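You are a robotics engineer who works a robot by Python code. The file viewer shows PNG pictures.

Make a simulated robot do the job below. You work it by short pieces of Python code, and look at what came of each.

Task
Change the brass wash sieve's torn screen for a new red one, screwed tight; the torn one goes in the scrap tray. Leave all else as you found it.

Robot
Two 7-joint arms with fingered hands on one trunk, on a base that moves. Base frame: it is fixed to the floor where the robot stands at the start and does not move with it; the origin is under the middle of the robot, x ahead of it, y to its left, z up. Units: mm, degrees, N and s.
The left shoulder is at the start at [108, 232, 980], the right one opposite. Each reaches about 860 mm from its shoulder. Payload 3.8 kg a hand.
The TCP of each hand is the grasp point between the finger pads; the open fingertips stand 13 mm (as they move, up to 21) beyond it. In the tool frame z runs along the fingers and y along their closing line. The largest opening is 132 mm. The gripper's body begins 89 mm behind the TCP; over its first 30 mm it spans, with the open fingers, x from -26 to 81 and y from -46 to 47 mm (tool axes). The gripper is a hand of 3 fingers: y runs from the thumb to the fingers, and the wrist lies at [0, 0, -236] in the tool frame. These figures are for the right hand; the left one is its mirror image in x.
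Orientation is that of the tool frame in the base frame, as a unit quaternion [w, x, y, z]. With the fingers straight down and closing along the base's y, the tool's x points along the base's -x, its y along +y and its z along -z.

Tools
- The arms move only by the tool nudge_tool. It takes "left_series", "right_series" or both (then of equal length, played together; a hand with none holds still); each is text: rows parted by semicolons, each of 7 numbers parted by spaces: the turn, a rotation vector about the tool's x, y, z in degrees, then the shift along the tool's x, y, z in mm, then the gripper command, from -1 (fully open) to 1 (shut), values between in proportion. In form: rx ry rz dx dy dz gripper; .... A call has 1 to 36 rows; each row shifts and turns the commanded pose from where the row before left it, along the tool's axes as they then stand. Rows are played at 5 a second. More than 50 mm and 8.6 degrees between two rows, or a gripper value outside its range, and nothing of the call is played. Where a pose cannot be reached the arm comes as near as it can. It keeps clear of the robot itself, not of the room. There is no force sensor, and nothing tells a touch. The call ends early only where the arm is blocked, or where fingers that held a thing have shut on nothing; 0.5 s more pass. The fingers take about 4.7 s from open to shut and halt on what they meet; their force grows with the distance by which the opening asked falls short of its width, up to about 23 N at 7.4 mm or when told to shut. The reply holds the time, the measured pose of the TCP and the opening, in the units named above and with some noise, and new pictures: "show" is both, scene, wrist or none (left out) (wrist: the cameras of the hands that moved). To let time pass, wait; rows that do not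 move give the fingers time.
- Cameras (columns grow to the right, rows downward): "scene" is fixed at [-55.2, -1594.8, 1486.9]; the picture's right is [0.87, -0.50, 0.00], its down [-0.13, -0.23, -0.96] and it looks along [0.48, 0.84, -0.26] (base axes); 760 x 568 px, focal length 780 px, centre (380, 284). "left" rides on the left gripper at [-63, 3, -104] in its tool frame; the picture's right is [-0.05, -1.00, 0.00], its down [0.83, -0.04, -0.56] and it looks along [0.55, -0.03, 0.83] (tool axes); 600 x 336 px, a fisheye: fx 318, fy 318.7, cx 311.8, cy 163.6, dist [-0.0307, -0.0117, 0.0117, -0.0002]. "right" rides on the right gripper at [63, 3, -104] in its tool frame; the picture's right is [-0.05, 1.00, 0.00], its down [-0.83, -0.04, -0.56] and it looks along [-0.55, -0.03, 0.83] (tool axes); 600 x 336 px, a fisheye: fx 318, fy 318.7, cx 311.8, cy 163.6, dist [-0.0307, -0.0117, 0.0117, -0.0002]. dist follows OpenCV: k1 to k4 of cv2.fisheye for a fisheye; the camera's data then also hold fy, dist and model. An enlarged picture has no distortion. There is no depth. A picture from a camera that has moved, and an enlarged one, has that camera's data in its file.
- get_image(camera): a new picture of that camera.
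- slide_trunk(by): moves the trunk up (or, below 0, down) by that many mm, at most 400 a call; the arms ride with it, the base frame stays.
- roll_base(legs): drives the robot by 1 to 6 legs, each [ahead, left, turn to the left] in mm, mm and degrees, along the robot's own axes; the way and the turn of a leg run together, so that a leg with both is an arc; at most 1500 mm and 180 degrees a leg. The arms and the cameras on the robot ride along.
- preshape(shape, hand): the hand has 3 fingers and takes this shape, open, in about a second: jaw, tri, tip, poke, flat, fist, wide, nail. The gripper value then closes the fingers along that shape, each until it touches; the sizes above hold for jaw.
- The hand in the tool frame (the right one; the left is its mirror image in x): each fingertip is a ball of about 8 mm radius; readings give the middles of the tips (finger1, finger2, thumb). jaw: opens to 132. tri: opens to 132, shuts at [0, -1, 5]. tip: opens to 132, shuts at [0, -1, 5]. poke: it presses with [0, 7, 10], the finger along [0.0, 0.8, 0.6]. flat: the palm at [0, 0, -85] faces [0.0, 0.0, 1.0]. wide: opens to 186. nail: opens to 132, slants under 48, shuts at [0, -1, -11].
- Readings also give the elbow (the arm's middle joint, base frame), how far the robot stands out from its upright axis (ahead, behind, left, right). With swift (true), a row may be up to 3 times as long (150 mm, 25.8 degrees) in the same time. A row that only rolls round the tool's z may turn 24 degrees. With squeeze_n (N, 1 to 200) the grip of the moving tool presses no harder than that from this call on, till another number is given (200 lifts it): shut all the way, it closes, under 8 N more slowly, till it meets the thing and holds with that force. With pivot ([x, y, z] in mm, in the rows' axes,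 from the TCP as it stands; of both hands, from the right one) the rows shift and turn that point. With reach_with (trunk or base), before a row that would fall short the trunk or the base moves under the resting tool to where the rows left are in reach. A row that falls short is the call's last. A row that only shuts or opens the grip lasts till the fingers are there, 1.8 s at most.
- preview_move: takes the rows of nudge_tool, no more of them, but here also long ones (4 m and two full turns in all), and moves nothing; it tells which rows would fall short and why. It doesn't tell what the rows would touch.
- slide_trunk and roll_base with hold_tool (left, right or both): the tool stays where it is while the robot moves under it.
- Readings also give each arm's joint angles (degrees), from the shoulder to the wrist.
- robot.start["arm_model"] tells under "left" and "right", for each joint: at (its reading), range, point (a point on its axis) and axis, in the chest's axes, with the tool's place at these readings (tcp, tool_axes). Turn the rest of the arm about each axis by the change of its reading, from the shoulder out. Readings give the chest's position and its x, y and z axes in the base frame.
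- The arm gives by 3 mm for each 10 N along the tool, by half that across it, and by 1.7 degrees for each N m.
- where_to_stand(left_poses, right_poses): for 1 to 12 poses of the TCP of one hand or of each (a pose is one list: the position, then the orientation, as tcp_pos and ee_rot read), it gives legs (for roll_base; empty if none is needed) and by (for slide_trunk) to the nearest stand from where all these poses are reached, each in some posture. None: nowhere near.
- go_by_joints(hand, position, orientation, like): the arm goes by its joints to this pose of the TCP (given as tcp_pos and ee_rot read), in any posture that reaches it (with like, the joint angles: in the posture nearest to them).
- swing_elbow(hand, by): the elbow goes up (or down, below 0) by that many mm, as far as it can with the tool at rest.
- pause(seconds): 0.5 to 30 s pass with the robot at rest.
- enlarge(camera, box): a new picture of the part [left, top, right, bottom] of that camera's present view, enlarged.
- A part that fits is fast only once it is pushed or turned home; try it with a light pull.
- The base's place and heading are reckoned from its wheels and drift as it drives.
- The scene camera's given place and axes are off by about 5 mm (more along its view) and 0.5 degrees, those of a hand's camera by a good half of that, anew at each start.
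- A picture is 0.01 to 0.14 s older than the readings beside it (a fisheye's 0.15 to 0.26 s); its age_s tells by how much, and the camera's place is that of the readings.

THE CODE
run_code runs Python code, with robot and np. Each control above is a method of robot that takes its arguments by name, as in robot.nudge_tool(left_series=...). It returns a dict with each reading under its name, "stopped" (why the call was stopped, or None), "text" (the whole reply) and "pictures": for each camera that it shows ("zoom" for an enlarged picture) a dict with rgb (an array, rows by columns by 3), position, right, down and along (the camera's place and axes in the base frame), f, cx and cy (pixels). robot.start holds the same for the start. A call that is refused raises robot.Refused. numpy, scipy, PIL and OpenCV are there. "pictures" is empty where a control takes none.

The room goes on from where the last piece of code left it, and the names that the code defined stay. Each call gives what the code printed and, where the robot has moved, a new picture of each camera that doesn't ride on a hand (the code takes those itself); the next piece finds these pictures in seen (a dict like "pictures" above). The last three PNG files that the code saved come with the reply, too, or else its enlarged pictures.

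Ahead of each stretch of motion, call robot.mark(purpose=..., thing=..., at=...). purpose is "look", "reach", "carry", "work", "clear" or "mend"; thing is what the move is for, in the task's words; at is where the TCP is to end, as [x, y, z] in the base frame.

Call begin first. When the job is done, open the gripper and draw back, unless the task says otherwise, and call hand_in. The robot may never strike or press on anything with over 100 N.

Request:
begin()

```text
The code runs in /workdir/runs/start0.
time: 0.0
left_tcp_pos: [369.0, 42.9, 1007.7]
left_ee_rot: [0.0, -0.001, 1.0, -0.001]
left_gripper_width: 132.1
left_shape: jaw
left_fingertips: [[-11.3, 73.0, 5.5], [12.5, 74.3, 5.5], [0.5, -74.5, 4.3]]
left_joint angles: [140.0, 48.5, -49.5, 107.0, -58.2, 115.2, 11.8]
left_elbow: [398.7, 306.0, 1104.9]
right_tcp_pos: [331.6, -287.9, 1128.0]
right_ee_rot: [0.0, 0.0, 1.0, 0.0]
right_gripper_width: 131.8
right_shape: jaw
right_fingertips: [[11.7, 74.1, 5.0], [-11.8, 74.1, 4.5], [-0.4, -75.1, 4.1]]
right_joint angles: [45.1, 143.7, 28.9, 91.1, 148.7, -115.2, -52.4]
right_elbow: [118.5, -432.1, 1214.0]
trunk travel left (down, up): [-266.0, 216.0]
robot x, y, heading: [-0.6, -0.2, 0.0]
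stands out: [468.0, 296.0, 373.0, 513.0]
chest position: [61.0, -0.3, 969.3]
chest axes: [[0.8245, 0.0, -0.5659], [0.0, 1.0, 0.0], [0.5659, 0.0, 0.8245]]
at 0 s; pictures: scene
```

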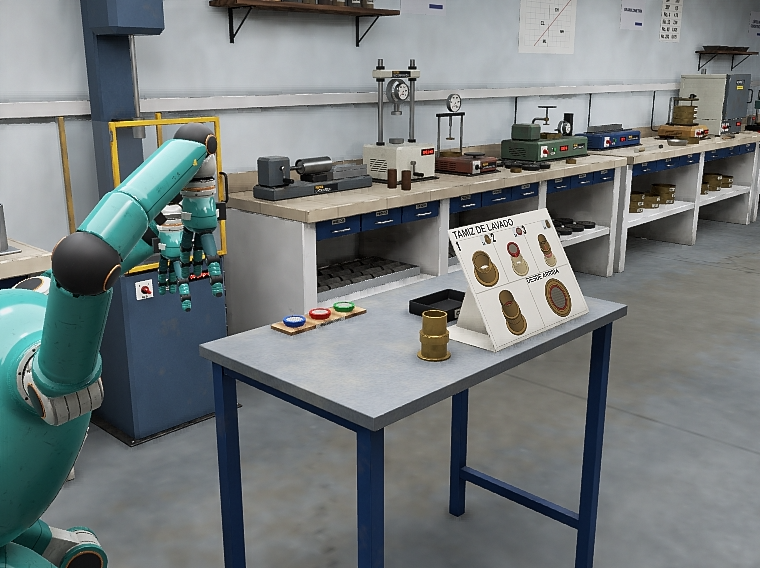

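```python
from PIL import Image
import cv2
def save(p,name):
    Image.fromarray(p['rgb']).save(name)
z1=robot.enlarge(camera='scene',box=[440,200,600,360]); save(z1['pictures']['zoom'],'a.png')
z2=robot.enlarge(camera='scene',box=[390,280,490,370]); save(z2['pictures']['zoom'],'b.png')
z3=robot.enlarge(camera='scene',box=[260,280,380,350]); save(z3['pictures']['zoom'],'c.png')
print(z1['text'])
print({k:(v if k!='rgb' else v.shape) for k,v in z2['pictures']['zoom'].items()})
print(robot.start.keys())
print(robot.start['arm_model'])
print({k:(v if k!='rgb' else v.shape) for k,v in robot.start['pictures']['scene'].items()})
```

```text
3.55 times; it has an f, cx and cy of its own
{'position': array([  -55.2, -1594.8,  1486.9]), 'right': array([ 0.868 , -0.4966,  0.    ]), 'down': array([-0.1315, -0.2298, -0.9643]), 'along': array([ 0.4789,  0.837 , -0.2648]), 'f': 4924.5, 'cx': 1.3, 'cy': 25.2, 'age_s': 0.045, 'rgb': (568, 760, 3)}
dict_keys(['stopped', 'text', 'time', 'left_tcp_pos', 'left_ee_rot', 'left_gripper_width', 'left_shape', 'left_fingertips', 'left_joint angles', 'left_elbow', 'right_tcp_pos', 'right_ee_rot', 'right_gripper_width', 'right_shape', 'right_fingertips', 'right_joint angles', 'right_elbow', 'trunk travel left (down, up)', 'robot x, y, heading', 'stands out', 'chest position', 'chest axes', 'pictures', 'arm_model'])
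{'left': {'at': [140.0, 48.51, -49.5, 106.97, -58.22, 115.16, 11.81], 'range': [[-66.0, 170.0], [-23.0, 147.0], [-147.0, 147.0], [2.0, 144.0], [-164.0, 164.0], [-115.0, 115.0], [-172.0, 172.0]], 'point': [[20.0, 173.9, 0.0], [33.1, 232.3, 34.4], [86.2, 261.6, 109.7], [202.9, 305.4, 300.2], [178.9, 222.4, 350.0], [99.4, 43.2, 400.1], [130.5, 43.1, 354.7]], 'axis': [[0.0, -0.9553, -0.2955], [-0.7661, -0.1899, 0.614], [-0.5491, -0.3033, -0.7788], [0.7995, -0.462, -0.3838], [0.3931, 0.8856, -0.2472], [0.8071, -0.2036, 0.5542], [-0.5659, 0.0012, 0.8245]], 'slides': [False, False, False, False, False, False, False], 'tcp': [233.1, 42.9, 205.2], 'tool_axes': [[-0.8245, -0.0011, -0.5659], [-0.0002, 1.0, -0.0016], [0.5659, -0.0012, -0.8245]]}, 'right': {'at': [45.11, 143.7, 28.92, 91.12, 148.73, -115.17, -52.42], 'range': [[-66.0, 170.0], [-23.0, 147.0], [-147.0, 147.0], [2.0, 144.0], [-164.0, 164.0], [-115.0, 115.0], [-172.0, 172.0]], 'point': [[20.0, -173.9, 0.0], [34.5, -241.1, 5.7], [-6.3, -303.4, 67.5], [-91.3, -432.7, 234.4], [-70.2, -398.9, 325.8], [0.7, -287.3, 479.0], [31.9, -287.3, 433.6]], 'axis': [[0.0, -0.9553, 0.2955], [-0.7057, -0.2094, -0.6768], [-0.4216, -0.6437, 0.6387], [-0.8397, 0.543, -0.0069], [0.3505, 0.5517, 0.7568], [0.5024, -0.7928, 0.3452], [0.5663, 0.0, -0.8242]], 'slides': [False, False, False, False, False, False, False], 'tcp': [134.6, -287.3, 284.2], 'tool_axes': [[-0.8242, 0.0004, -0.5663], [0.0003, 1.0, 0.0002], [0.5663, 0.0, -0.8242]]}}
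{'position': array([  -55.2, -1594.8,  1486.9]), 'right': array([ 0.868 , -0.4966,  0.    ]), 'down': array([-0.1315, -0.2298, -0.9643]), 'along': array([ 0.4789,  0.837 , -0.2648]), 'f': 780.3, 'cx': 380.0, 'cy': 284.0, 'age_s': 0.045, 'rgb': (568, 760, 3)}
at 0 s; pictures: a.png, b.png, c.png
```

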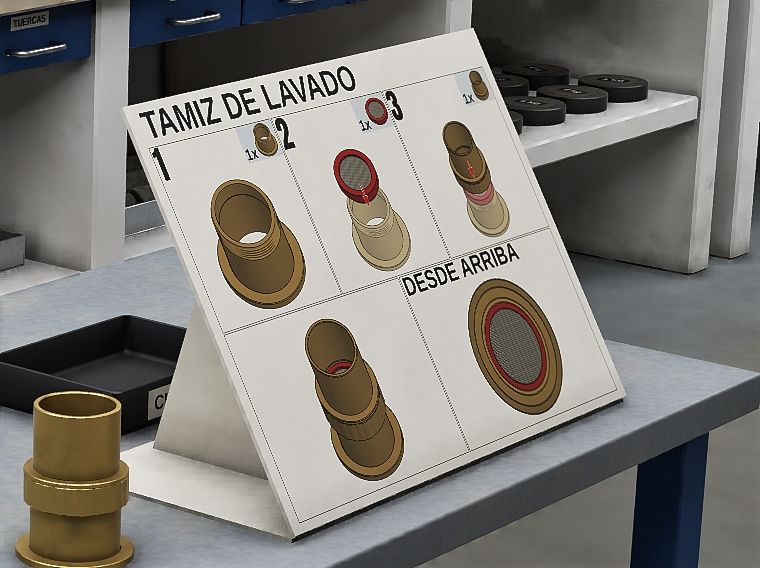

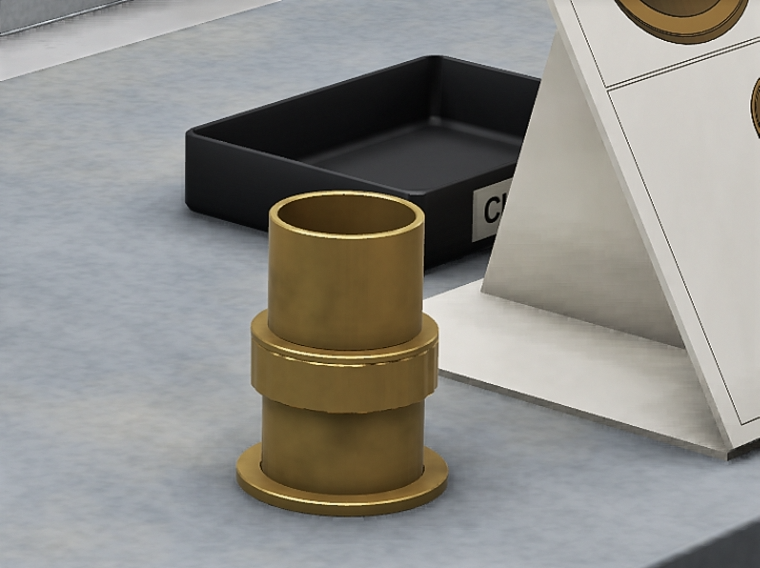

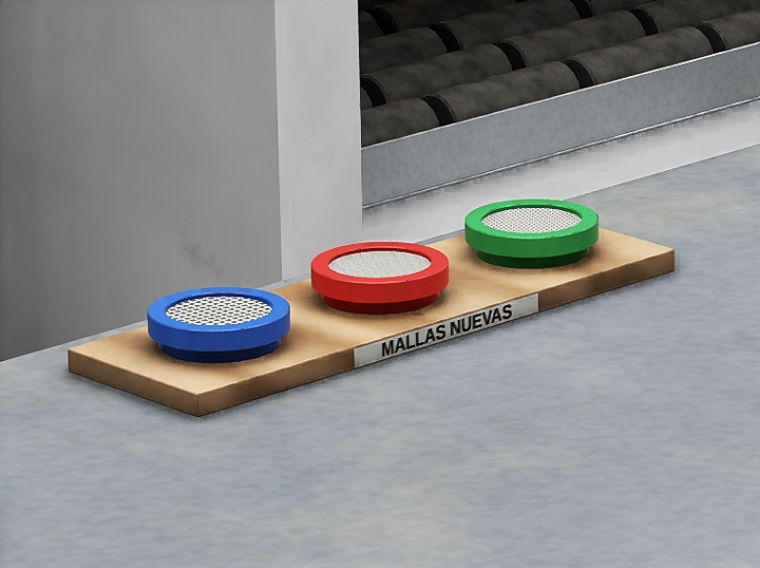

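```python
z1=robot.enlarge(camera='scene',box=[460,215,570,295]); save(z1['pictures']['zoom'],'a.png')
l=robot.get_image(camera='left'); r=robot.get_image(camera='right')
save(l['pictures']['left'],'b.png'); save(r['pictures']['right'],'c.png')
for q in (l['pictures']['left'],r['pictures']['right']): print({k:(v if k!='rgb' else v.shape) for k,v in q.items()})
```

```text
{'position': array([ 433.1,   47.7, 1111.2]), 'right': array([ 0.0522, -0.9986, -0.    ]), 'down': array([-0.8311, -0.0434,  0.5545]), 'along': array([-0.5537, -0.029 , -0.8322]), 'f': 318.0, 'cx': 311.8, 'cy': 163.6, 'fy': 318.7, 'dist': array([-0.0307, -0.0117,  0.0117, -0.0002]), 'model': 'fisheye', 'age_s': 0.224, 'rgb': (336, 600, 3)}
{'position': array([ 270.7, -285.1, 1232.1]), 'right': array([ 0.0523,  0.9986, -0.0013]), 'down': array([ 0.8306, -0.0428,  0.5553]), 'along': array([ 0.5544, -0.0302, -0.8317]), 'f': 318.0, 'cx': 311.8, 'cy': 163.6, 'fy': 318.7, 'dist': array([-0.0307, -0.0117,  0.0117, -0.0002]), 'model': 'fisheye', 'age_s': 0.23, 'rgb': (336, 600, 3)}
at 0 s; pictures: a.png, b.png, c.png
```

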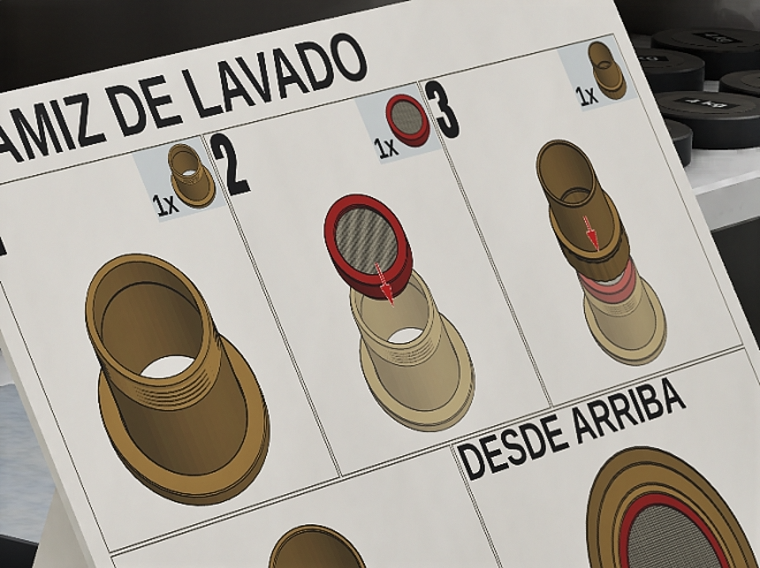

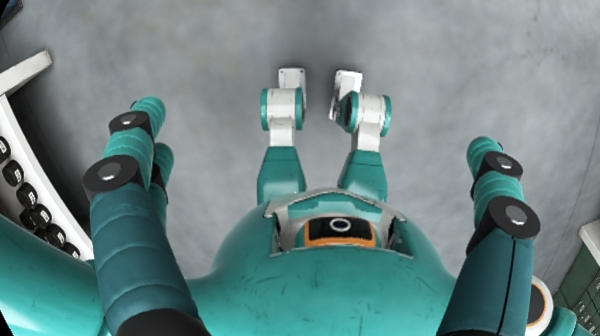

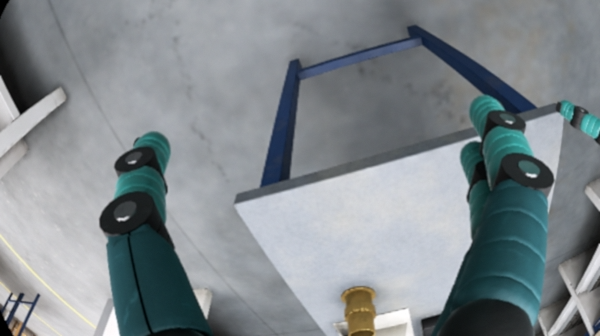

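```python
from scipy.spatial.transform import Rotation as Rot
np.set_printoptions(precision=2,suppress=True,linewidth=150)
def ray(p,u,v):
    if p.get('model')=='fisheye':
        K=np.array([[p['f'],0,p['cx']],[0,p['fy'],p['cy']],[0,0,1.]])
        x,y=cv2.fisheye.undistortPoints(np.array([[[u,v]]],float),K,np.array(p['dist'],float))[0,0]
    else:
        x=(u-p['cx'])/p['f'];y=(v-p['cy'])/p.get('fy',p['f'])
    d=np.array(p['right'])*x+np.array(p['down'])*y+np.array(p['along'])
    return np.array(p['position'],float),d/np.linalg.norm(d)
def proj(p,X):
    X=np.atleast_2d(np.array(X,float))-p['position']
    c=np.stack([X@p['right'],X@p['down'],X@p['along']],1)
    if p.get('model')=='fisheye':
        r=np.hypot(c[:,0],c[:,1]);th=np.arctan2(r,c[:,2]);k=p['dist']
        td=th*(1+k[0]*th**2+k[1]*th**4+k[2]*th**6+k[3]*th**8)
        return np.stack([p['cx']+p['f']*td*c[:,0]/r,p['cy']+p['fy']*td*c[:,1]/r],1)
    return np.stack([p['cx']+p['f']*c[:,0]/c[:,2],p['cy']+p.get('fy',p['f'])*c[:,1]/c[:,2]],1)
def onz(p,u,v,z):
    o,d=ray(p,u,v);return o+d*(z-o[2])/d[2]
def tri(*rs):
    A=np.zeros((3,3));b=np.zeros(3)
    for o,d in rs:
        M=np.eye(3)-np.outer(d,d);A+=M;b+=M@o
    X=np.linalg.solve(A,b)
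    return X,[round(float(np.linalg.norm(np.cross(X-o,d))),1) for o,d in rs]
S=robot.start['pictures']['scene'];R0=r['pictures']['right']
print(tri(ray(S,375,420),ray(R0,235,204)))
print(tri(ray(S,200,346),ray(R0,561,110)))
Zs=z2['pictures']['zoom'];Zr=z3['pictures']['zoom']
zr=robot.enlarge(camera='right',box=[310,266,430,336]);Rz=zr['pictures']['zoom'];save(Rz,'a.png')
zr2=robot.enlarge(camera='right',box=[200,160,320,240]);Rz2=zr2['pictures']['zoom'];save(Rz2,'b.png')
zs=robot.enlarge(camera='scene',box=[180,320,400,450]);Sz=zs['pictures']['zoom'];save(Sz,'c.png')
```

```text
(array([ 599.21, -427.69,  853.41]), [3.3, 3.3])
(array([434.05, 109.84, 863.22]), [0.6, 0.6])
at 0 s; pictures: a.png, b.png, c.png
```

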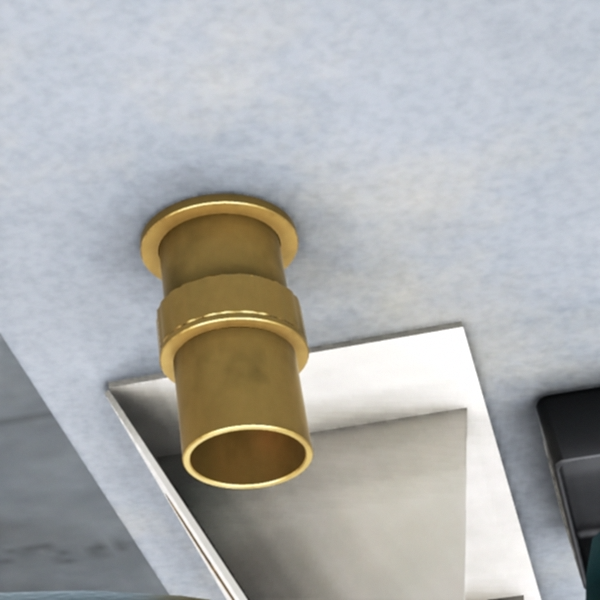

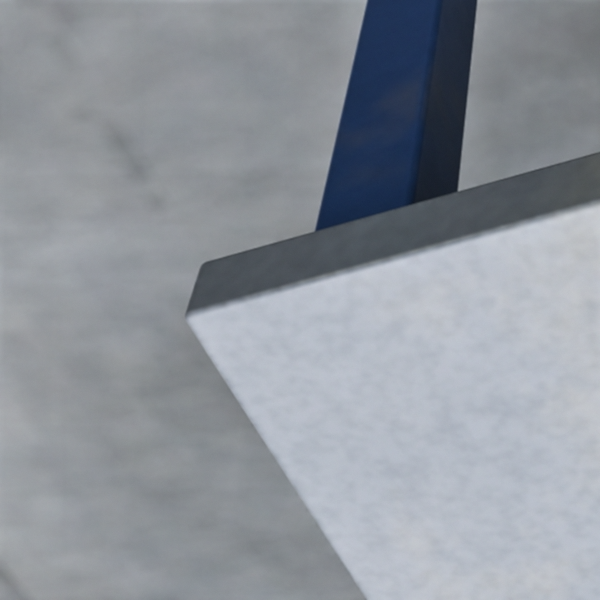

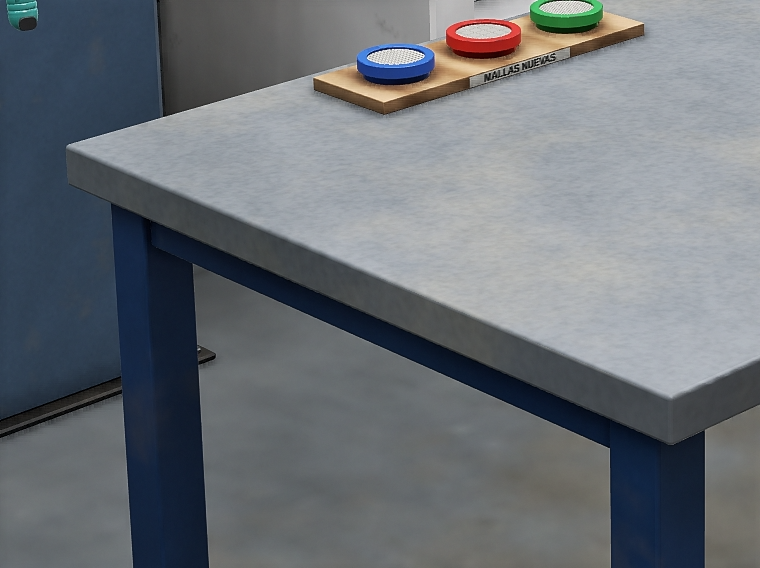

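```python
print('corner',tri(ray(Sz,671,398),ray(Rz2,187,318)))
top,e=tri(ray(Zs,346.5,214.5),ray(Rz,247.5,457));print('top',top,e)
print('card corner',tri(ray(Zs,728,458),ray(Rz,106,386)), tri(ray(Zs,728,452),ray(Rz,106,386)))
ZT=857
for n,(u,v) in dict(c1=(375,420),c2=(200,346),c3=(627,306)).items(): print(n,onz(S,u,v,ZT))
print('base centre',tri(ray(Zs,342,470),ray(Rz,220,248)))
d=(top-Zs['position'])@Zs['along'];s=d/Zs['f'];print('mm/px',s)
print('tube',(425-268)*s,'collar',(439-251)*s,'lower',(424-262)*s,'flange',(448-236)*s)
for z in range(850,980,10): print(z,proj(Zs,[top[0],top[1],z]),proj(Rz,[top[0],top[1],z]))
for n,(u,v) in dict(blue=(219,310),red=(380,263),green=(532,219)).items(): print(n,onz(Zr,u,v,ZT+26))
for (u,v) in [(68,372),(198,417),(675,271)]: print('board',onz(Zr,u,v,ZT))
for (u,v) in [(186,208),(424,272)]: print('tray bottom',onz(Zs,u,v,ZT))
for (u,v) in [(186,131),(424,196),(437,55)]: print('tray top',onz(Zs,u,v,ZT+30))
for (u,v) in [(728,458),(439,373),(424,300),(483,279)]: print('card base',onz(Zs,u,v,ZT))
for (u,v) in [(494,351),(588,312)]: print('card foot',onz(S,u,v,ZT))
print('cardbase',onz(Rz,463,326,ZT),onz(Rz,106,386,ZT),'tray',onz(Rz,538,398,ZT))
```

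```text
corner (array([ 597.71, -427.86,  858.1 ]), [3.0, 3.0])
top [ 872.99 -215.48  958.46] [3.9, 3.9]
card corner (array([1003.37, -270.89,  860.82]), [4.0, 4.0]) (array([1002.85, -270.86,  862.21]), [5.0, 5.0])
c1 [ 600.24 -430.47  857.  ]
c2 [439.65 127.08 857.  ]
c3 [1562.66 -142.25  857.  ]
base centre (array([ 873.37, -214.81,  862.91]), [3.4, 3.4])
mm/px 0.35311794100490124
tube 55.439516737769495 collar 66.38617290892144 lower 57.205106442794 flange 74.86100349303906
850 [[337.56 513.12]] [[215.9  230.49]]
860 [[338.07 486.95]] [[218.56 249.57]]
870 [[338.57 460.7 ]] [[221.3  269.16]]
880 [[339.08 434.37]] [[224.11 289.27]]
890 [[339.59 407.96]] [[227.   309.91]]
900 [[340.1  381.47]] [[229.97 331.13]]
910 [[340.61 354.9 ]] [[233.01 352.93]]
920 [[341.13 328.25]] [[236.15 375.34]]
930 [[341.64 301.52]] [[239.37 398.4 ]]
940 [[342.16 274.7 ]] [[242.69 422.12]]
950 [[342.68 247.81]] [[246.1  446.54]]
960 [[343.2  220.83]] [[249.62 471.69]]
970 [[343.72 193.78]] [[253.24 497.59]]
blue [685.45 131.65 883.  ]
red [767.8  156.34 883.  ]
green [850.08 180.6  883.  ]
board [632.74 162.13 857.  ]
board [655.8   86.23 857.  ]
board [906.92 159.34 857.  ]
tray bottom [1006.33  102.23  857.  ]
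tray bottom [1044.8   -19.97  857.  ]
tray top [1013.48  114.31  887.  ]
tray top [1048.76  -13.    887.  ]
tray top [1174.81  160.05  887.  ]
card base [1017.79 -254.95  857.  ]
card base [ 979.35 -125.31  857.  ]
card base [1024.39  -49.66  857.  ]
card base [1060.46  -39.41  857.  ]
card foot [1021.98 -245.27  857.  ]
card foot [1429.19 -129.72  857.  ]
cardbase [952.11 -87.09 857.  ] [1002.01 -271.09  857.  ] tray [1026.2   -36.57  857.  ]
at 0 s; pictures: none, as the robot has not moved
```

```python
z=robot.enlarge(camera='scene',box=[100,115,280,320]);H=z['pictures']['zoom'];save(H,'a.png')
z=robot.enlarge(camera='scene',box=[140,190,250,315]);H2=z['pictures']['zoom'];save(H2,'b.png')
z=robot.enlarge(camera='scene',box=[0,260,300,568]);H3=z['pictures']['zoom'];save(H3,'c.png')
L0=l['pictures']['left']
for (u,v) in [(280,68),(305,68),(336,70),(362,72)]: print('feet',onz(L0,u,v,0),onz(L0,u,v,50))
for (u,v) in [(130,446),(215,420),(90,422),(318,330),(457,516),(612,275),(235,345)]: print('floor',onz(S,u,v,0))
for dz in (0,50,89,120,180,236): print(dz,proj(H,[331.6,-287.9,1128+dz]),proj(H2,[331.6,-287.9,1128+dz]))
print((np.array([331.6,-287.9,1228])-H['position'])@H['along']/H['f'],(np.array([331.6,-287.9,1228])-H['position'])@H['along']/H2['f'])
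```

```text
feet [101.06 145.23   0.  ] [116.   140.84  50.  ]
feet [104.51  54.95   0.  ] [119.3   54.63  50.  ]
feet [103.4  -57.19   0.  ] [118.23 -52.47  50.  ]
feet [ 103.16 -152.87    0.  ] [ 118.   -143.84   50.  ]
floor [ 499.59 1437.82    0.  ]
floor [ 880.61 1503.41    0.  ]
floor [ 399.23 1755.52    0.  ]
floor [1803.98 2394.24    0.  ]
floor [1361.47  345.48    0.  ]
floor [4273.38 2461.27    0.  ]
floor [1288.07 2388.44    0.  ]
0 [[413.53 460.27]] [[412.31 413.93]]
50 [[408.74 383.6 ]] [[404.45 288.19]]
89 [[404.93 322.75]] [[398.21 188.4 ]]
120 [[401.86 273.71]] [[393.18 107.98]]
180 [[395.82 177.08]] [[383.27 -50.49]]
236 [[390.05  84.78]] [[ 373.8  -201.86]]
0.6233443755781684 0.3800966098826715
at 0 s; pictures: a.png, b.png, c.png
```

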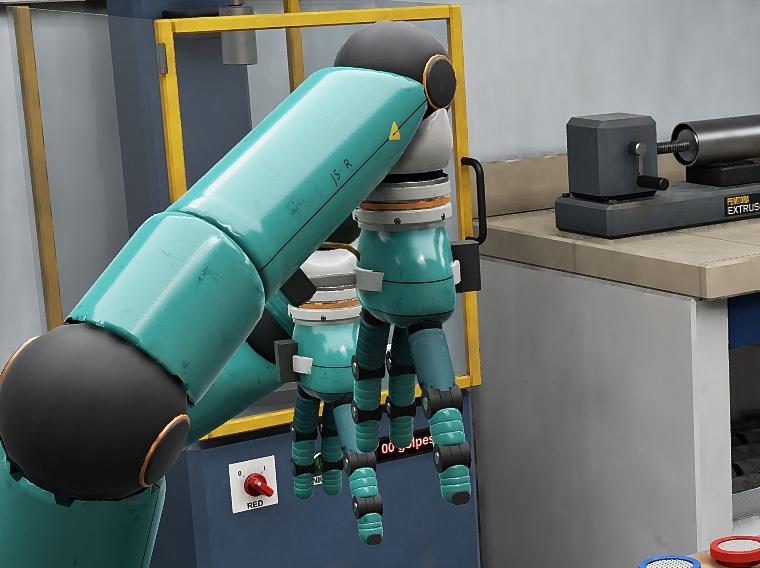

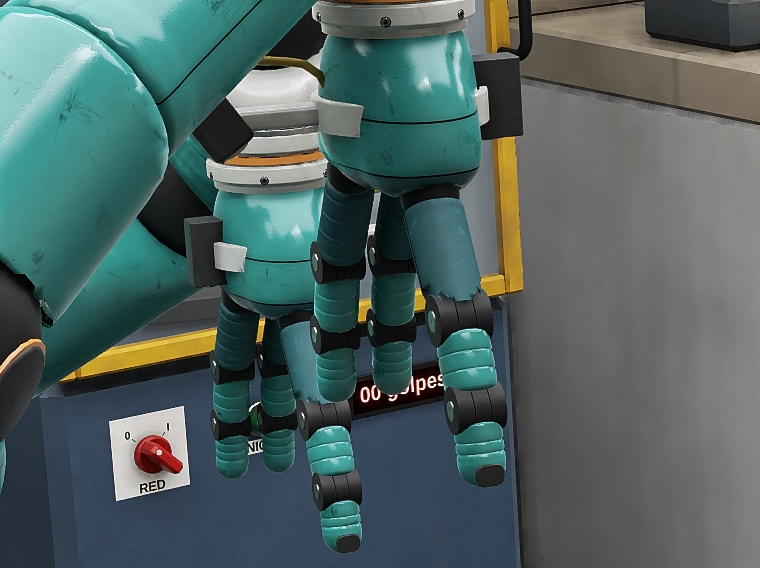

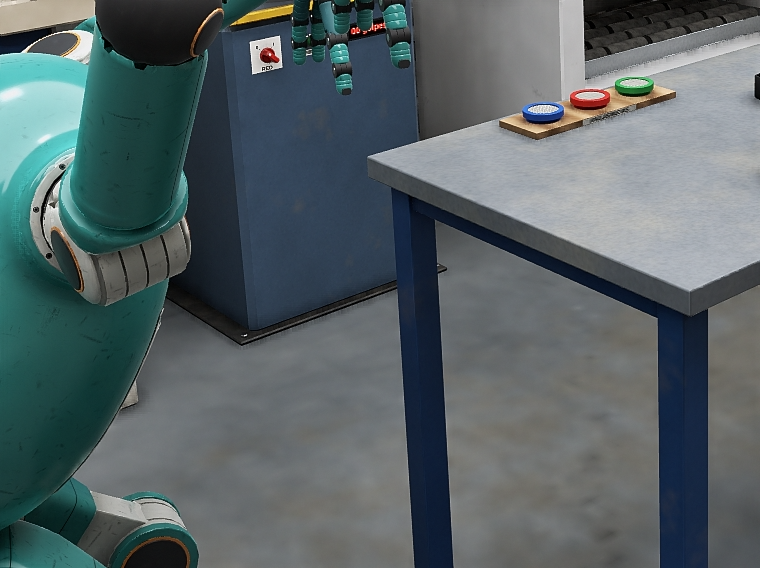

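```python
def Rq(q): return Rot.from_quat([q[1],q[2],q[3],q[0]]).as_matrix()
def qR(R):
    q=Rot.from_matrix(R).as_quat();return [float(q[3]),float(q[0]),float(q[1]),float(q[2])]
st=robot.start
def tool_ray(p,u,v,rd,hand):
    o,d=ray(p,u,v);R=Rq(rd[hand+'_ee_rot']);t=np.array(rd[hand+'_tcp_pos'])
    return R.T@(o-t),R.T@d
z=robot.enlarge(camera='right',box=[420,80,590,250]);F1=z['pictures']['zoom'];save(F1,'a.png')
z=robot.enlarge(camera='right',box=[60,110,220,270]);F2=z['pictures']['zoom'];save(F2,'b.png')
for (u,v,x) in [(531,170,21),(508,119,20),(126,212,12),(134,162,11)]:
    o,d=tool_ray(R0,u,v,st,'right');print(o,o+d*(x-o[0])/d[0])
R=Rq(st['right_ee_rot']);t=np.array(st['right_tcp_pos'])
print(proj(F1,[t+R@np.array(f) for f in st['right_fingertips']]),proj(F2,[t+R@np.array(f) for f in st['right_fingertips']]),F1['f'],F2['f'])
print(proj(H2,[t+R@np.array(f) for f in st['right_fingertips']]))
for a,b in [((531,170),(315,262)),((508,119),(314,334)),((126,212),(432,320)),((134,162),(449,411))]:
    X,e=tri(ray(R0,*a),ray(H2,*b));print(R.T@(X-t),e)
```

```text
[  60.9    2.8 -104.1] [ 21.    55.11 -51.3 ]
[  60.9    2.8 -104.1] [ 20.    66.07 -21.06]
[  60.9    2.8 -104.1] [ 12.   -49.76 -50.24]
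[  60.9    2.8 -104.1] [ 11.   -61.27 -23.52]
[[ 176.25  172.43]
 [ 143.07  280.83]
 [-591.03  266.43]] [[1284.7    66.36]
 [1245.89  193.18]
 [ 387.09  176.33]] 625.2 731.4
[[328.64 388.05]
 [385.64 379.57]
 [476.07 470.47]]
[ 19.43  55.95 -50.87] [1.0, 1.0]
[ 18.5   67.36 -19.43] [0.6, 0.6]
[  7.48 -53.25 -48.05] [1.9, 1.9]
[  6.36 -66.65 -17.18] [0.6, 0.6]
at 0 s; pictures: a.png, b.png
```

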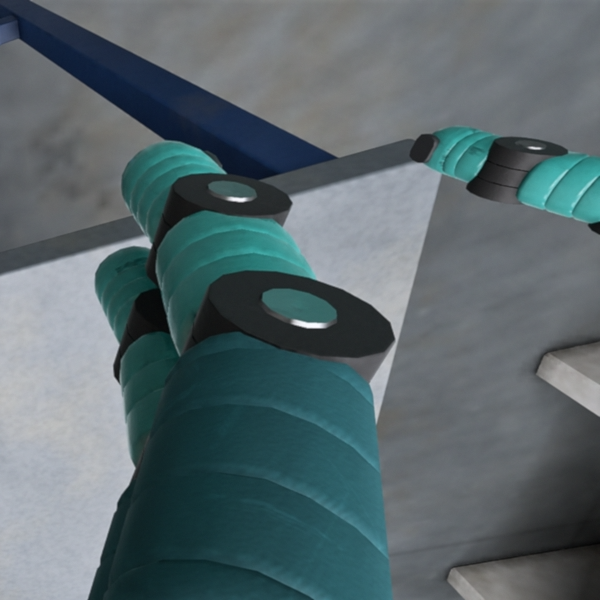

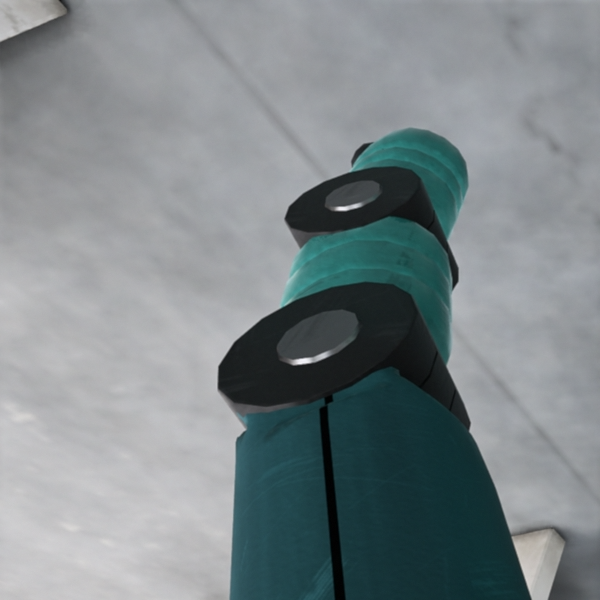

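```python
c1=np.array([598,-428.]);ang=np.radians(16.4);U=np.array([np.cos(ang),np.sin(ang)]);V=np.array([-np.sin(ang),np.cos(ang)])
def T2B(u,v,z=None):
    p=c1+u*U+v*V;return p if z is None else np.array([p[0],p[1],z])
def B2T(p): return np.array([(np.array(p[:2])-c1)@U,(np.array(p[:2])-c1)@V])
RD=np.diag([-1.,1,-1])
def Rz_(a): return Rot.from_euler('z',a,degrees=True).as_matrix()
def ori(az,lean=0,roll=0):
    # fingers lean from straight down toward azimuth az; roll about the tool's z
    return Rz_(az)@Rot.from_euler('y',-lean,degrees=True).as_matrix()@RD@Rz_(roll)
def P(p,R): return [float(x) for x in p]+qR(R)
sv=np.array([873,-215.])
for lean in (0,15,30):
    lp=[P([873,-215,950],ori(0)),P([873,-215,1010],ori(0)),P([768,156,885],ori(16)),P(T2B(600,329,885),ori(16,lean))]
    rp=[P([865,-217,883],ori(16,45))]
    w=robot.where_to_stand(left_poses=lp,right_poses=rp);print(lean,w['text'])
w=robot.where_to_stand(left_poses=lp[:3],right_poses=rp);print(w['text'])
```

```text
0 legs: None
by: None
15 legs: [[300.0, -225.0, 0.0], [0.0, 0.0, -15.0]]
by: 100.0
30 legs: [[300.0, -225.0, 0.0], [0.0, 0.0, -15.0]]
by: 100.0
legs: [[300.0, -225.0, 0.0], [0.0, 0.0, -15.0]]
by: 100.0
at 0 s; pictures: scene
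```

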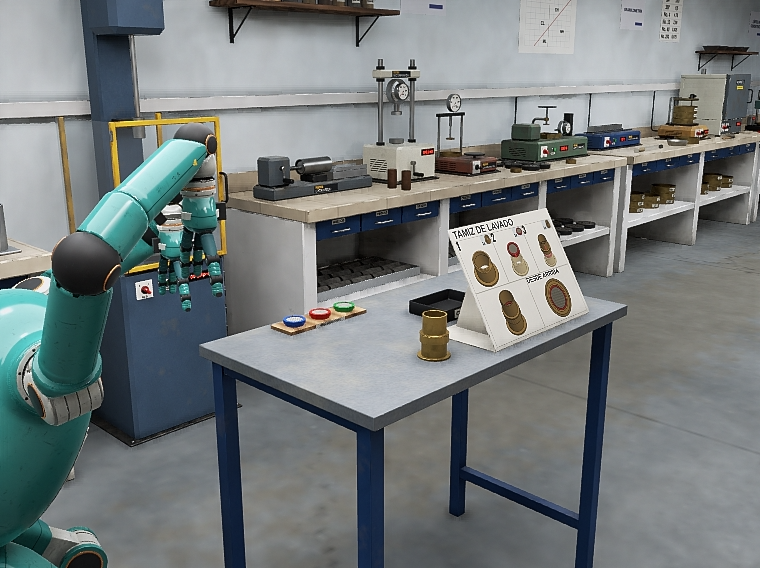

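```python
for u,lean in ((600,5),(600,10),(625,15),(625,20)):
    lp=[P([873,-215,950],ori(0)),P([873,-215,1010],ori(0)),P([768,156,885],ori(16)),P(T2B(u,329,885),ori(16,lean)),P(T2B(u,329,950),ori(16,lean))]
    w=robot.where_to_stand(left_poses=lp,right_poses=rp);print(u,lean,w['text'])
z=robot.enlarge(camera='scene',box=[400,275,480,335]);Tz=z['pictures']['zoom'];save(Tz,'a.png')
z=robot.enlarge(camera='scene',box=[480,265,590,350]);save(z['pictures']['zoom'],'b.png')
# card top-left corner: lies in the plane of the card's left edge
o,d=ray(S,448,230)
ul=B2T([1003,-271])[0]
s=(ul-B2T(o)[0])/(d[:2]@U);X=o+s*d;print('card top',X,B2T(X),'sieve',B2T(sv))
```

```text
600 5 legs: [[300.0, -225.0, 0.0], [0.0, 0.0, -30.0]]
by: 100.0
600 10 legs: [[300.0, -225.0, 0.0], [0.0, 0.0, -30.0]]
by: 100.0
625 15 legs: [[300.0, -225.0, 0.0], [0.0, 0.0, -30.0]]
by: 100.0
625 20 legs: [[300.0, -225.0, 0.0], [0.0, 0.0, -30.0]]
by: 100.0
card top [ 962.41 -133.09 1129.31] [432.85 180.03] sieve [323.95 126.69]
at 0 s; pictures: scene, a.png, b.png
```

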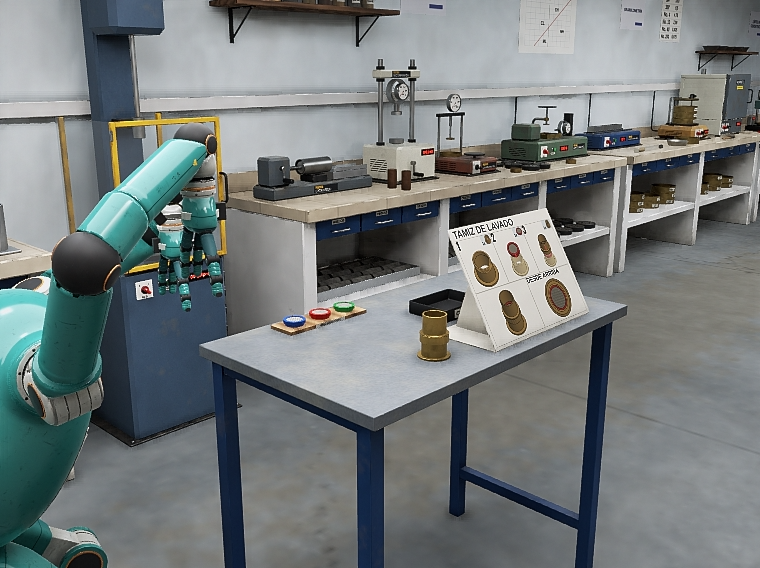

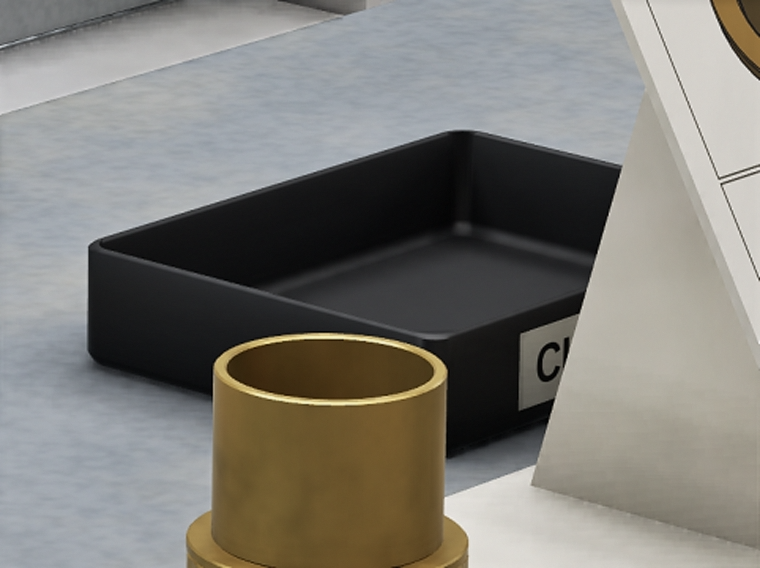

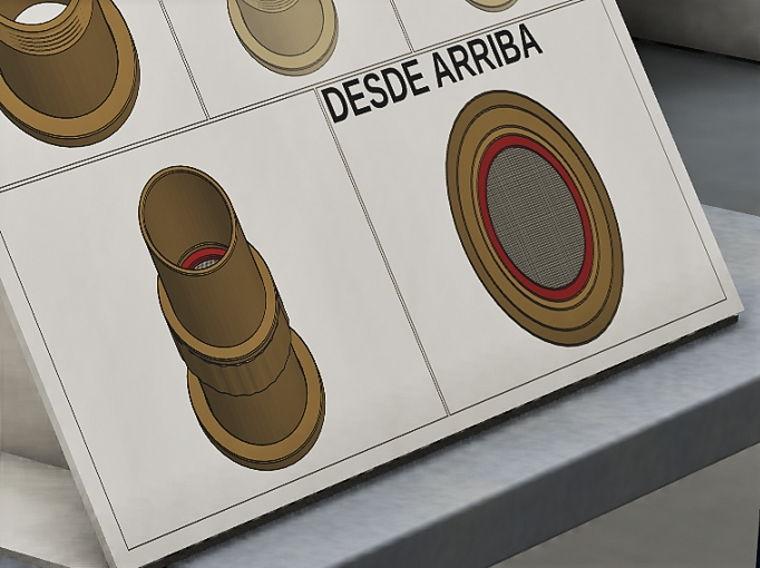

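```python
robot.mark(purpose='reach',thing='brass wash sieve',at=[640,-372,1108])
a=robot.slide_trunk(by=100);print(a['text'])
th=np.radians(-29);D=np.array([292,-228.])
leg=(Rz_(-np.degrees(th)/2)[:2,:2]@D)/(np.sin(th/2)/(th/2));print(leg)
cur=robot.roll_base(legs=[[float(leg[0]),float(leg[1]),-29]]);print(cur['text'])
R1=robot.get_image(camera='right')['pictures']['right'];L1=robot.get_image(camera='left')['pictures']['left'];save(R1,'a.png');save(L1,'b.png')
```

```text
time: 1.8
left_tcp_pos: [369.5, 42.3, 1106.3]
left_ee_rot: [-0.001, -0.001, 1.0, 0.0]
left_gripper_width: 132.1
left_shape: jaw
left_fingertips: [[-11.3, 73.0, 5.5], [12.5, 74.3, 5.5], [0.5, -74.5, 4.3]]
left_joint angles: [133.3, 47.6, -49.9, 103.7, -59.8, 115.3, 7.7]
left_elbow: [377.4, 307.6, 1201.7]
right_tcp_pos: [333.4, -287.3, 1226.2]
right_ee_rot: [-0.001, 0.0, 1.0, 0.0]
right_gripper_width: 131.8
right_shape: jaw
right_fingertips: [[11.7, 74.1, 5.0], [-11.8, 74.1, 4.5], [-0.4, -75.1, 4.1]]
right_joint angles: [31.4, 143.2, 34.5, 87.6, 147.2, -115.1, -53.9]
right_elbow: [113.9, -427.4, 1312.5]
trunk travel left (down, up): [-366.0, 116.0]
robot x, y, heading: [-0.5, -0.2, 0.0]
stands out: [457.0, 280.0, 374.0, 507.0]
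chest position: [43.0, 0.6, 1064.1]
chest axes: [[0.885, 0.0, -0.4656], [0.0, 1.0, 0.0], [0.4656, 0.0, 0.885]]
[ 343.44 -149.21]
time: 4.5
left_tcp_pos: [632.8, -366.2, 1105.9]
left_ee_rot: [0.0, 0.249, 0.968, 0.0]
left_gripper_width: 132.1
left_shape: jaw
left_fingertips: [[-11.3, 73.0, 5.5], [12.5, 74.3, 5.5], [0.5, -74.5, 4.3]]
left_joint angles: [133.4, 47.5, -49.9, 103.6, -59.8, 115.3, 7.7]
left_elbow: [768.9, -139.8, 1204.9]
right_tcp_pos: [441.2, -636.7, 1227.5]
right_ee_rot: [0.0, 0.248, 0.969, 0.0]
right_gripper_width: 131.8
right_shape: jaw
right_fingertips: [[11.7, 74.1, 5.0], [-11.8, 74.1, 4.5], [-0.4, -75.1, 4.1]]
right_joint angles: [31.4, 143.3, 34.5, 87.5, 147.2, -115.1, -53.9]
right_elbow: [182.9, -651.9, 1315.4]
trunk travel left (down, up): [-365.0, 116.0]
robot x, y, heading: [286.6, -223.7, -29.0]
stands out: [457.0, 280.0, 373.0, 507.0]
chest position: [326.7, -246.5, 1064.6]
chest axes: [[0.7757, -0.4261, -0.4656], [0.4816, 0.8764, 0.0003], [0.408, -0.2244, 0.885]]
at 4 s; pictures: scene, a.png, b.png
```

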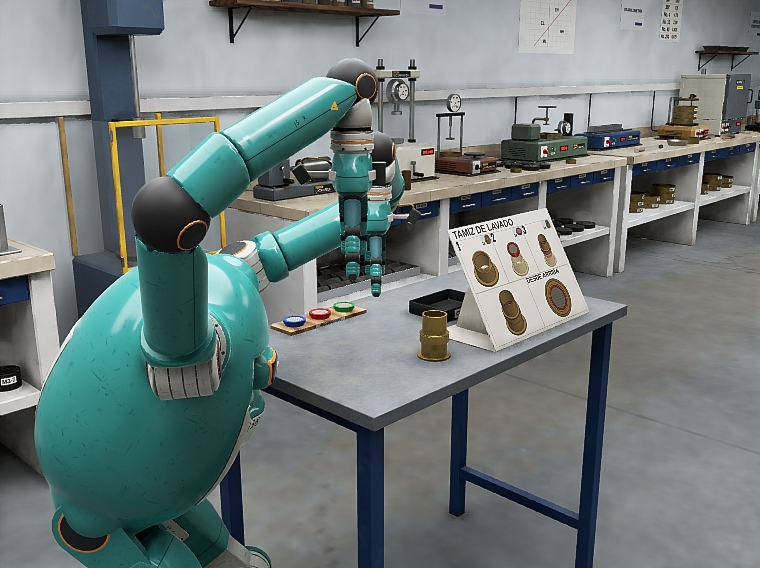

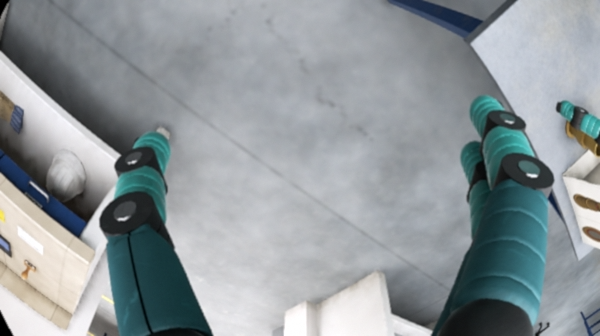

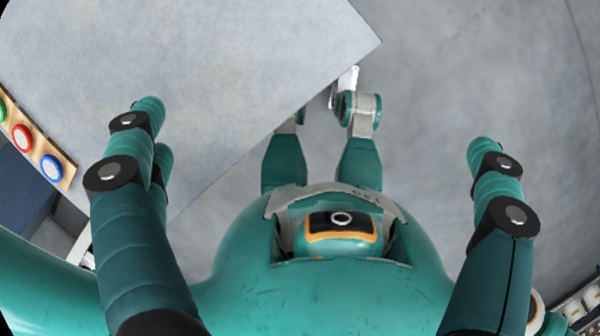

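```python
from scipy.optimize import least_squares
AM=robot.start['arm_model']
def fk(hand,q,rd):
    m=AM[hand];R=np.eye(3);t=np.zeros(3);pts=[]
    for i in range(7):
        p=np.array(m['point'][i]);a=np.array(m['axis'][i]);a=a/np.linalg.norm(a)
        pts.append(R@p+t)
        Ri=Rot.from_rotvec(a*np.radians(q[i]-m['at'][i])).as_matrix()
        t=R@(p-Ri@p)+t;R=R@Ri
    C=np.array(rd['chest axes']).T;c=np.array(rd['chest position'])
    return C@(R@np.array(m['tcp'])+t)+c,C@R@np.array(m['tool_axes']).T,np.array([C@p+c for p in pts])
def ik(hand,p,R,q0,rd,w=0.02):
    rg=np.array(AM[hand]['range']);q0=np.clip(q0,rg[:,0]+.01,rg[:,1]-.01)
    def f(q):
        a,B,_=fk(hand,q,rd)
        return np.r_[a-p,Rot.from_matrix(B@R.T).as_rotvec()*300,(q-q0)*w]
    s=least_squares(f,q0,bounds=(rg[:,0],rg[:,1]));return s.x,np.linalg.norm(s.fun[:6])
def pose(hand,rd=None):
    rd=rd or cur;return np.array(rd[hand+'_tcp_pos'],float),Rq(rd[hand+'_ee_rot'])
def gv(w): return float(np.clip(1-2*w/132.,-1,1))
def seg(p0,R0_,g0,p1,R1_,g1,n,via=None,ease=True):
    # swing of the z axis and roll about it are spread evenly; via bends the path
    D=R0_.T@R1_;z=D[:,2];ax=np.cross([0,0,1.],z);s=np.linalg.norm(ax)
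    sw=ax/s*np.arctan2(s,z[2]) if s>1e-9 else np.zeros(3)
    T=Rot.from_rotvec(sw).as_matrix().T@D;tw=np.degrees(np.arctan2(T[1,0],T[0,0]))
    out=[]
    for i in range(1,n+1):
        t=i/n
        if ease: t=0.5*t+0.5*(3*t*t-2*t**3)
        p=p0+(p1-p0)*t if via is None else (1-t)**2*p0+2*t*(1-t)*np.array(via,float)+t*t*p1
        out.append((p,R0_@Rot.from_rotvec(sw*t).as_matrix()@Rz_(tw*t),g0+(g1-g0)*t))
    return out
def rows(p,R,path):
    o=[]
    for p1,R1_,g in path:
        rv=np.degrees(Rot.from_matrix(R.T@R1_).as_rotvec());d=R.T@(p1-p)
        o.append(' '.join('%.3f'%x for x in (*rv,*d,g)));p,R=p1,R1_
    return '; '.join(o)
CMD={h:(*pose(h),-1.0) for h in ('left','right')}
def brief(rd):
    print('t',rd['time'],'stopped',rd['stopped'])
    for h in ('left','right'):
        p,R=pose(h,rd)
        print(h,p,'err',p-CMD[h][0],'rot err',np.degrees(Rot.from_matrix(R@CMD[h][1].T).as_rotvec()),'w',rd[h+'_gripper_width'],'\n   tips',np.array(rd[h+'_fingertips']).tolist(),'q',np.array(rd[h+'_joint angles']),'elb',np.array(rd[h+'_elbow']))
def play(left=None,right=None,preview=False,quiet=False,**kw):
    global cur
    a={}
    if left: a['left_series']=rows(*CMD['left'][:2],left)
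    if right: a['right_series']=rows(*CMD['right'][:2],right)
    if preview: print(robot.preview_move(**a)['text']);return
    cur=robot.nudge_tool(**a,**kw)
    if left: CMD['left']=left[-1]
    if right: CMD['right']=right[-1]
    if cur['stopped']: print(cur['text'])
    if not quiet: brief(cur)
    return cur
def sim(hand,path,every=4):
    q=np.array(cur[hand+'_joint angles'],float)
    for i,(p,R,g) in enumerate(path):
        q,e=ik(hand,p,R,q,cur)
        if i%every==0 or i==len(path)-1: print(i,q.round(0),round(e,1),'elbow',fk(hand,q,cur)[2][3].round(0))
for h in CMD: print(fk(h,cur[h+'_joint angles'],cur)[0],pose(h)[0],fk(h,cur[h+'_joint angles'],cur)[2][1])
AZ=25;RH=ori(AZ,47)
ph=np.array([873,-215,876.])-RH[:,2]*95
pr=seg(*CMD['right'],ph,RH,gv(90),24,via=[650,-380,1080])
pl=seg(*CMD['left'],np.array([860,-215,1050.]),ori(-29-150),gv(85),24)
sim('right',pr);sim('left',pl)
play(left=pl,right=pr,preview=True)
```

```text
[ 632.9  -365.92 1107.47] [ 632.8 -366.2 1105.9] [ 479.21  -64.7  1077.55]
[ 441.91 -637.27 1227.73] [ 441.2 -636.7 1227.5] [ 235.09 -472.28 1052.73]
0 [  31.  143.   35.   90.  148. -112.  -53.] 0.0 elbow [ 184. -653. 1316.]
4 [ 27. 147.  40.  99. 153. -95. -52.] 0.0 elbow [ 203. -643. 1326.]
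8 [ -1. 147.  73. 106. 139. -80. -41.] 0.0 elbow [ 278. -671. 1302.]
12 [-23. 147.  90. 118. 117. -61. -36.] 48.1 elbow [ 325. -700. 1256.]
16 [-35. 147.  90. 126.  95. -42. -35.] 111.5 elbow [ 343. -717. 1220.]
20 [-46. 147.  90. 128.  73. -32. -34.] 170.2 elbow [ 352. -731. 1185.]
23 [-51. 147.  90. 128.  63. -29. -34.] 201.3 elbow [ 354. -737. 1168.]
0 [133.  49. -50. 104. -60. 115.   3.] 0.0 elbow [ 770. -133. 1202.]
4 [131.  54. -51. 106. -61. 115. -23.] 0.0 elbow [ 779. -101. 1194.]
8 [128.  62. -52. 106. -62. 115. -59.] 0.0 elbow [ 785.  -59. 1185.]
12 [ 124.   69.  -53.  105.  -65.  115. -100.] 0.0 elbow [ 785.  -18. 1174.]
16 [ 121.   74.  -54.  102.  -68.  115. -141.] 0.0 elbow [ 781.   13. 1165.]
20 [ 117.   78.  -53.   99.  -72.  115. -172.] 6.4 elbow [ 778.   32. 1155.]
23 [ 112.   78.  -46.  107.  -73.  115. -172.] 63.1 elbow [ 781.   37. 1139.]
left hand would fall short: row 22, 23, 24 (row 22: joint 6, 7 at its end (1 is at the shoulder); short by 9.0 mm and 5.0 degrees; another posture of the arm reaches the last pose; with reach_with the robot looks for a place from which the rows are in reach)
right hand would fall short: row 10, 11, 12, 13, 14, 15, 16, 17, 18, 19, 20, 21, 22, 23, 24 (row 10: joint 2 at its end (1 is at the shoulder); short by 20.0 mm and 2.0 degrees; the last pose is in reach with the trunk moved by 50.0 mm; with reach_with the robot looks for a place from which the rows are in reach)
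left fingertips at the last pose, as now bent (base frame): [[849.0, -288.0, 1046.0], [873.0, -288.0, 1046.0], [858.0, -139.0, 1047.0]]
right fingertips at the last pose, as now bent (base frame): [[776.0, -181.0, 929.0], [791.0, -174.0, 946.0], [846.0, -313.0, 938.0]]
at 4 s; pictures: scene
```

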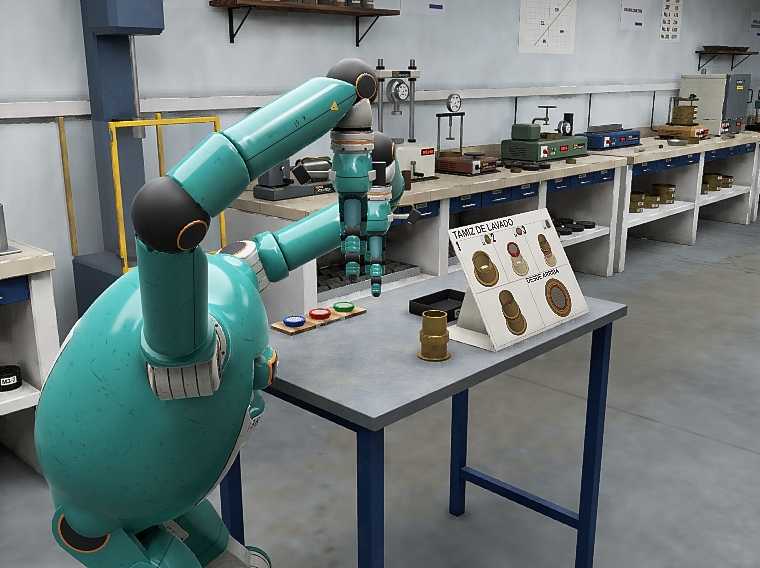

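```python
rng=np.random.default_rng(0)
def sols(hand,p,R,n=40):
    rg=np.array(AM[hand]['range']);o=[]
    for i in range(n):
        q,e=ik(hand,p,R,rng.uniform(rg[:,0],rg[:,1]),cur,w=0.005)
        if e<1:o.append((fk(hand,q,cur)[2][3],q))
    for el,q in sorted(o,key=lambda x:x[0][2]): print(el.round(0),q.round(0))
sols('right',np.array([873,-215,876.])-RH[:,2]*12,RH)
print()
pl=seg(*CMD['left'],np.array([873,-215,1040.]),ori(-145),gv(85),20)
pl+=seg(*pl[-1],np.array([873,-215,950.]),ori(-145),gv(85),4)
sim('left',pl)
play(left=pl,preview=True)
```

```text
[ 500. -408.  866.] [ 78. -18. -24.  86.   8. -86. -86.]
[ 514. -443.  876.] [  82.  -11.  -31.   86. -164.   84.  102.]
[ 514. -443.  876.] [  82.  -11.  -31.   86. -164.   84.  102.]
[ 514. -443.  876.] [  82.  -11.  -31.   86. -164.   84.  102.]
[ 514. -443.  876.] [  82.  -11.  -31.   86. -164.   84.  102.]
[ 527. -473.  892.] [ 86.  -5. -38.  86.  23. -81. -70.]
[ 554. -533.  959.] [ 99.   8. -55.  87.  38. -71. -52.]
[ 561. -547.  994.] [105.  11. -63.  87.  43. -66. -46.]
[ 567. -555. 1037.] [ 113.   15.  -72.   87. -131.   59.  142.]
[ 567. -555. 1040.] [ 114.   15.  -73.   87. -131.   59.  142.]
[ 569. -553. 1087.] [122.  17. -83.  88.  54. -51. -30.]
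[ 568. -545. 1121.] [129.  17. -91.  88.  57. -45. -24.]
[ 560. -516. 1177.] [ 140.   15. -105.   87. -119.   33.  167.]
[ 541. -455. 1232.] [ 155.    9. -123.   87. -122.   17. -172.]
[ 541. -455. 1232.] [ 155.    9. -123.   87. -122.   17. -172.]
[ 534. -435. 1241.] [ 158.    6. -127.   87.   53.  -13.   19.]
[ 525. -411. 1249.] [ 162.    3. -132.   87. -142.    9. -141.]
[ 515. -385. 1254.] [ 166.   -1. -137.   86.    4.   -7.   79.]

0 [133.  49. -50. 104. -60. 115.   3.] 0.0 elbow [ 771. -132. 1201.]
4 [130.  56. -51. 106. -61. 115. -25.] 0.0 elbow [ 782.  -90. 1190.]
8 [125.  65. -52. 105. -64. 115. -63.] 0.0 elbow [ 787.  -39. 1176.]
12 [ 120.   73.  -53.  102.  -69.  115. -105.] 0.0 elbow [ 784.    4. 1162.]
16 [ 116.   77.  -52.   97.  -74.  115. -141.] 0.0 elbow [ 781.   28. 1150.]
20 [ 112.   79.  -52.   96.  -77.  113. -159.] 0.0 elbow [ 779.   42. 1138.]
23 [ 103.   81.  -54.  102.  -80.  103. -158.] 0.0 elbow [ 778.   59. 1113.]
every row is in reach
left fingertips at the last pose, as now bent (base frame): [[905.0, -281.0, 946.0], [925.0, -267.0, 946.0], [830.0, -152.0, 947.0]]
at 4 s; pictures: scene
```

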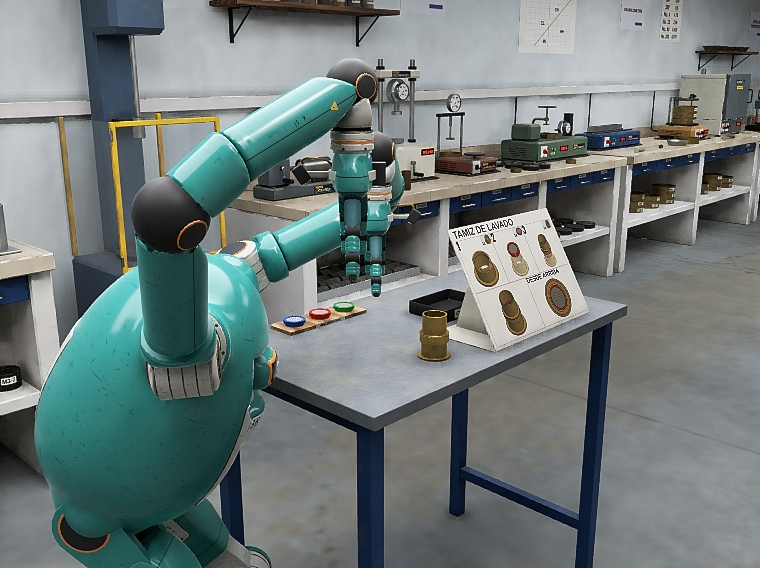

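```python
robot.mark(purpose='reach',thing='top of the brass wash sieve',at=[870,-216,1035])
pl=seg(*CMD['left'],np.array([870,-216,1035.]),ori(-145),gv(80),24)
play(left=pl)
def snap(cam,box=None,name=None):
    p=robot.get_image(camera=cam)['pictures'][cam] if box is None else robot.enlarge(camera=cam,box=[int(b) for b in box])['pictures']['zoom']
    if name: save(p,name)
    return p
def zoom_at(cam,X,half,name=None):
    p=snap(cam);u,v=proj(p,X)[0];hp=half*p['f']/np.linalg.norm(np.array(X)-p['position'])
    Hh,W=p['rgb'].shape[:2]
    return snap(cam,[max(0,u-hp),max(0,v-hp),min(W,u+hp),min(Hh,v+hp)],name)
L2=snap('left',name='a.png');rdL2=cur
L2z=zoom_at('left',[873,-215,930],55,'b.png')
S2=zoom_at('scene',[873,-215,1010],170,'c.png')
```

```text
t 9.7 stopped None
left [ 869.7 -214.9 1036.7] err [-0.3  1.1  1.7] rot err [0.   0.   0.17] w 79.7 
   tips [[-11.8, 47.7, 5.7], [11.8, 48.7, 4.4], [0.4, -49.1, 4.2]] q [ 122.2   81.1  -65.1   94.9  -72.1  108.9 -160.1] elb [ 767.3   46.  1166.7]
right [ 441.1 -636.4 1227.9] err [-0.1  0.3  0.4] rot err [0. 0. 0.] w 131.8 
   tips [[11.7, 74.1, 5.0], [-11.8, 74.1, 4.5], [-0.4, -75.1, 4.1]] q [  31.4  143.3   34.5   87.5  147.2 -115.1  -53.9] elb [ 182.9 -651.9 1315.4]
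at 10 s; pictures: scene, a.png, b.png, c.png
```

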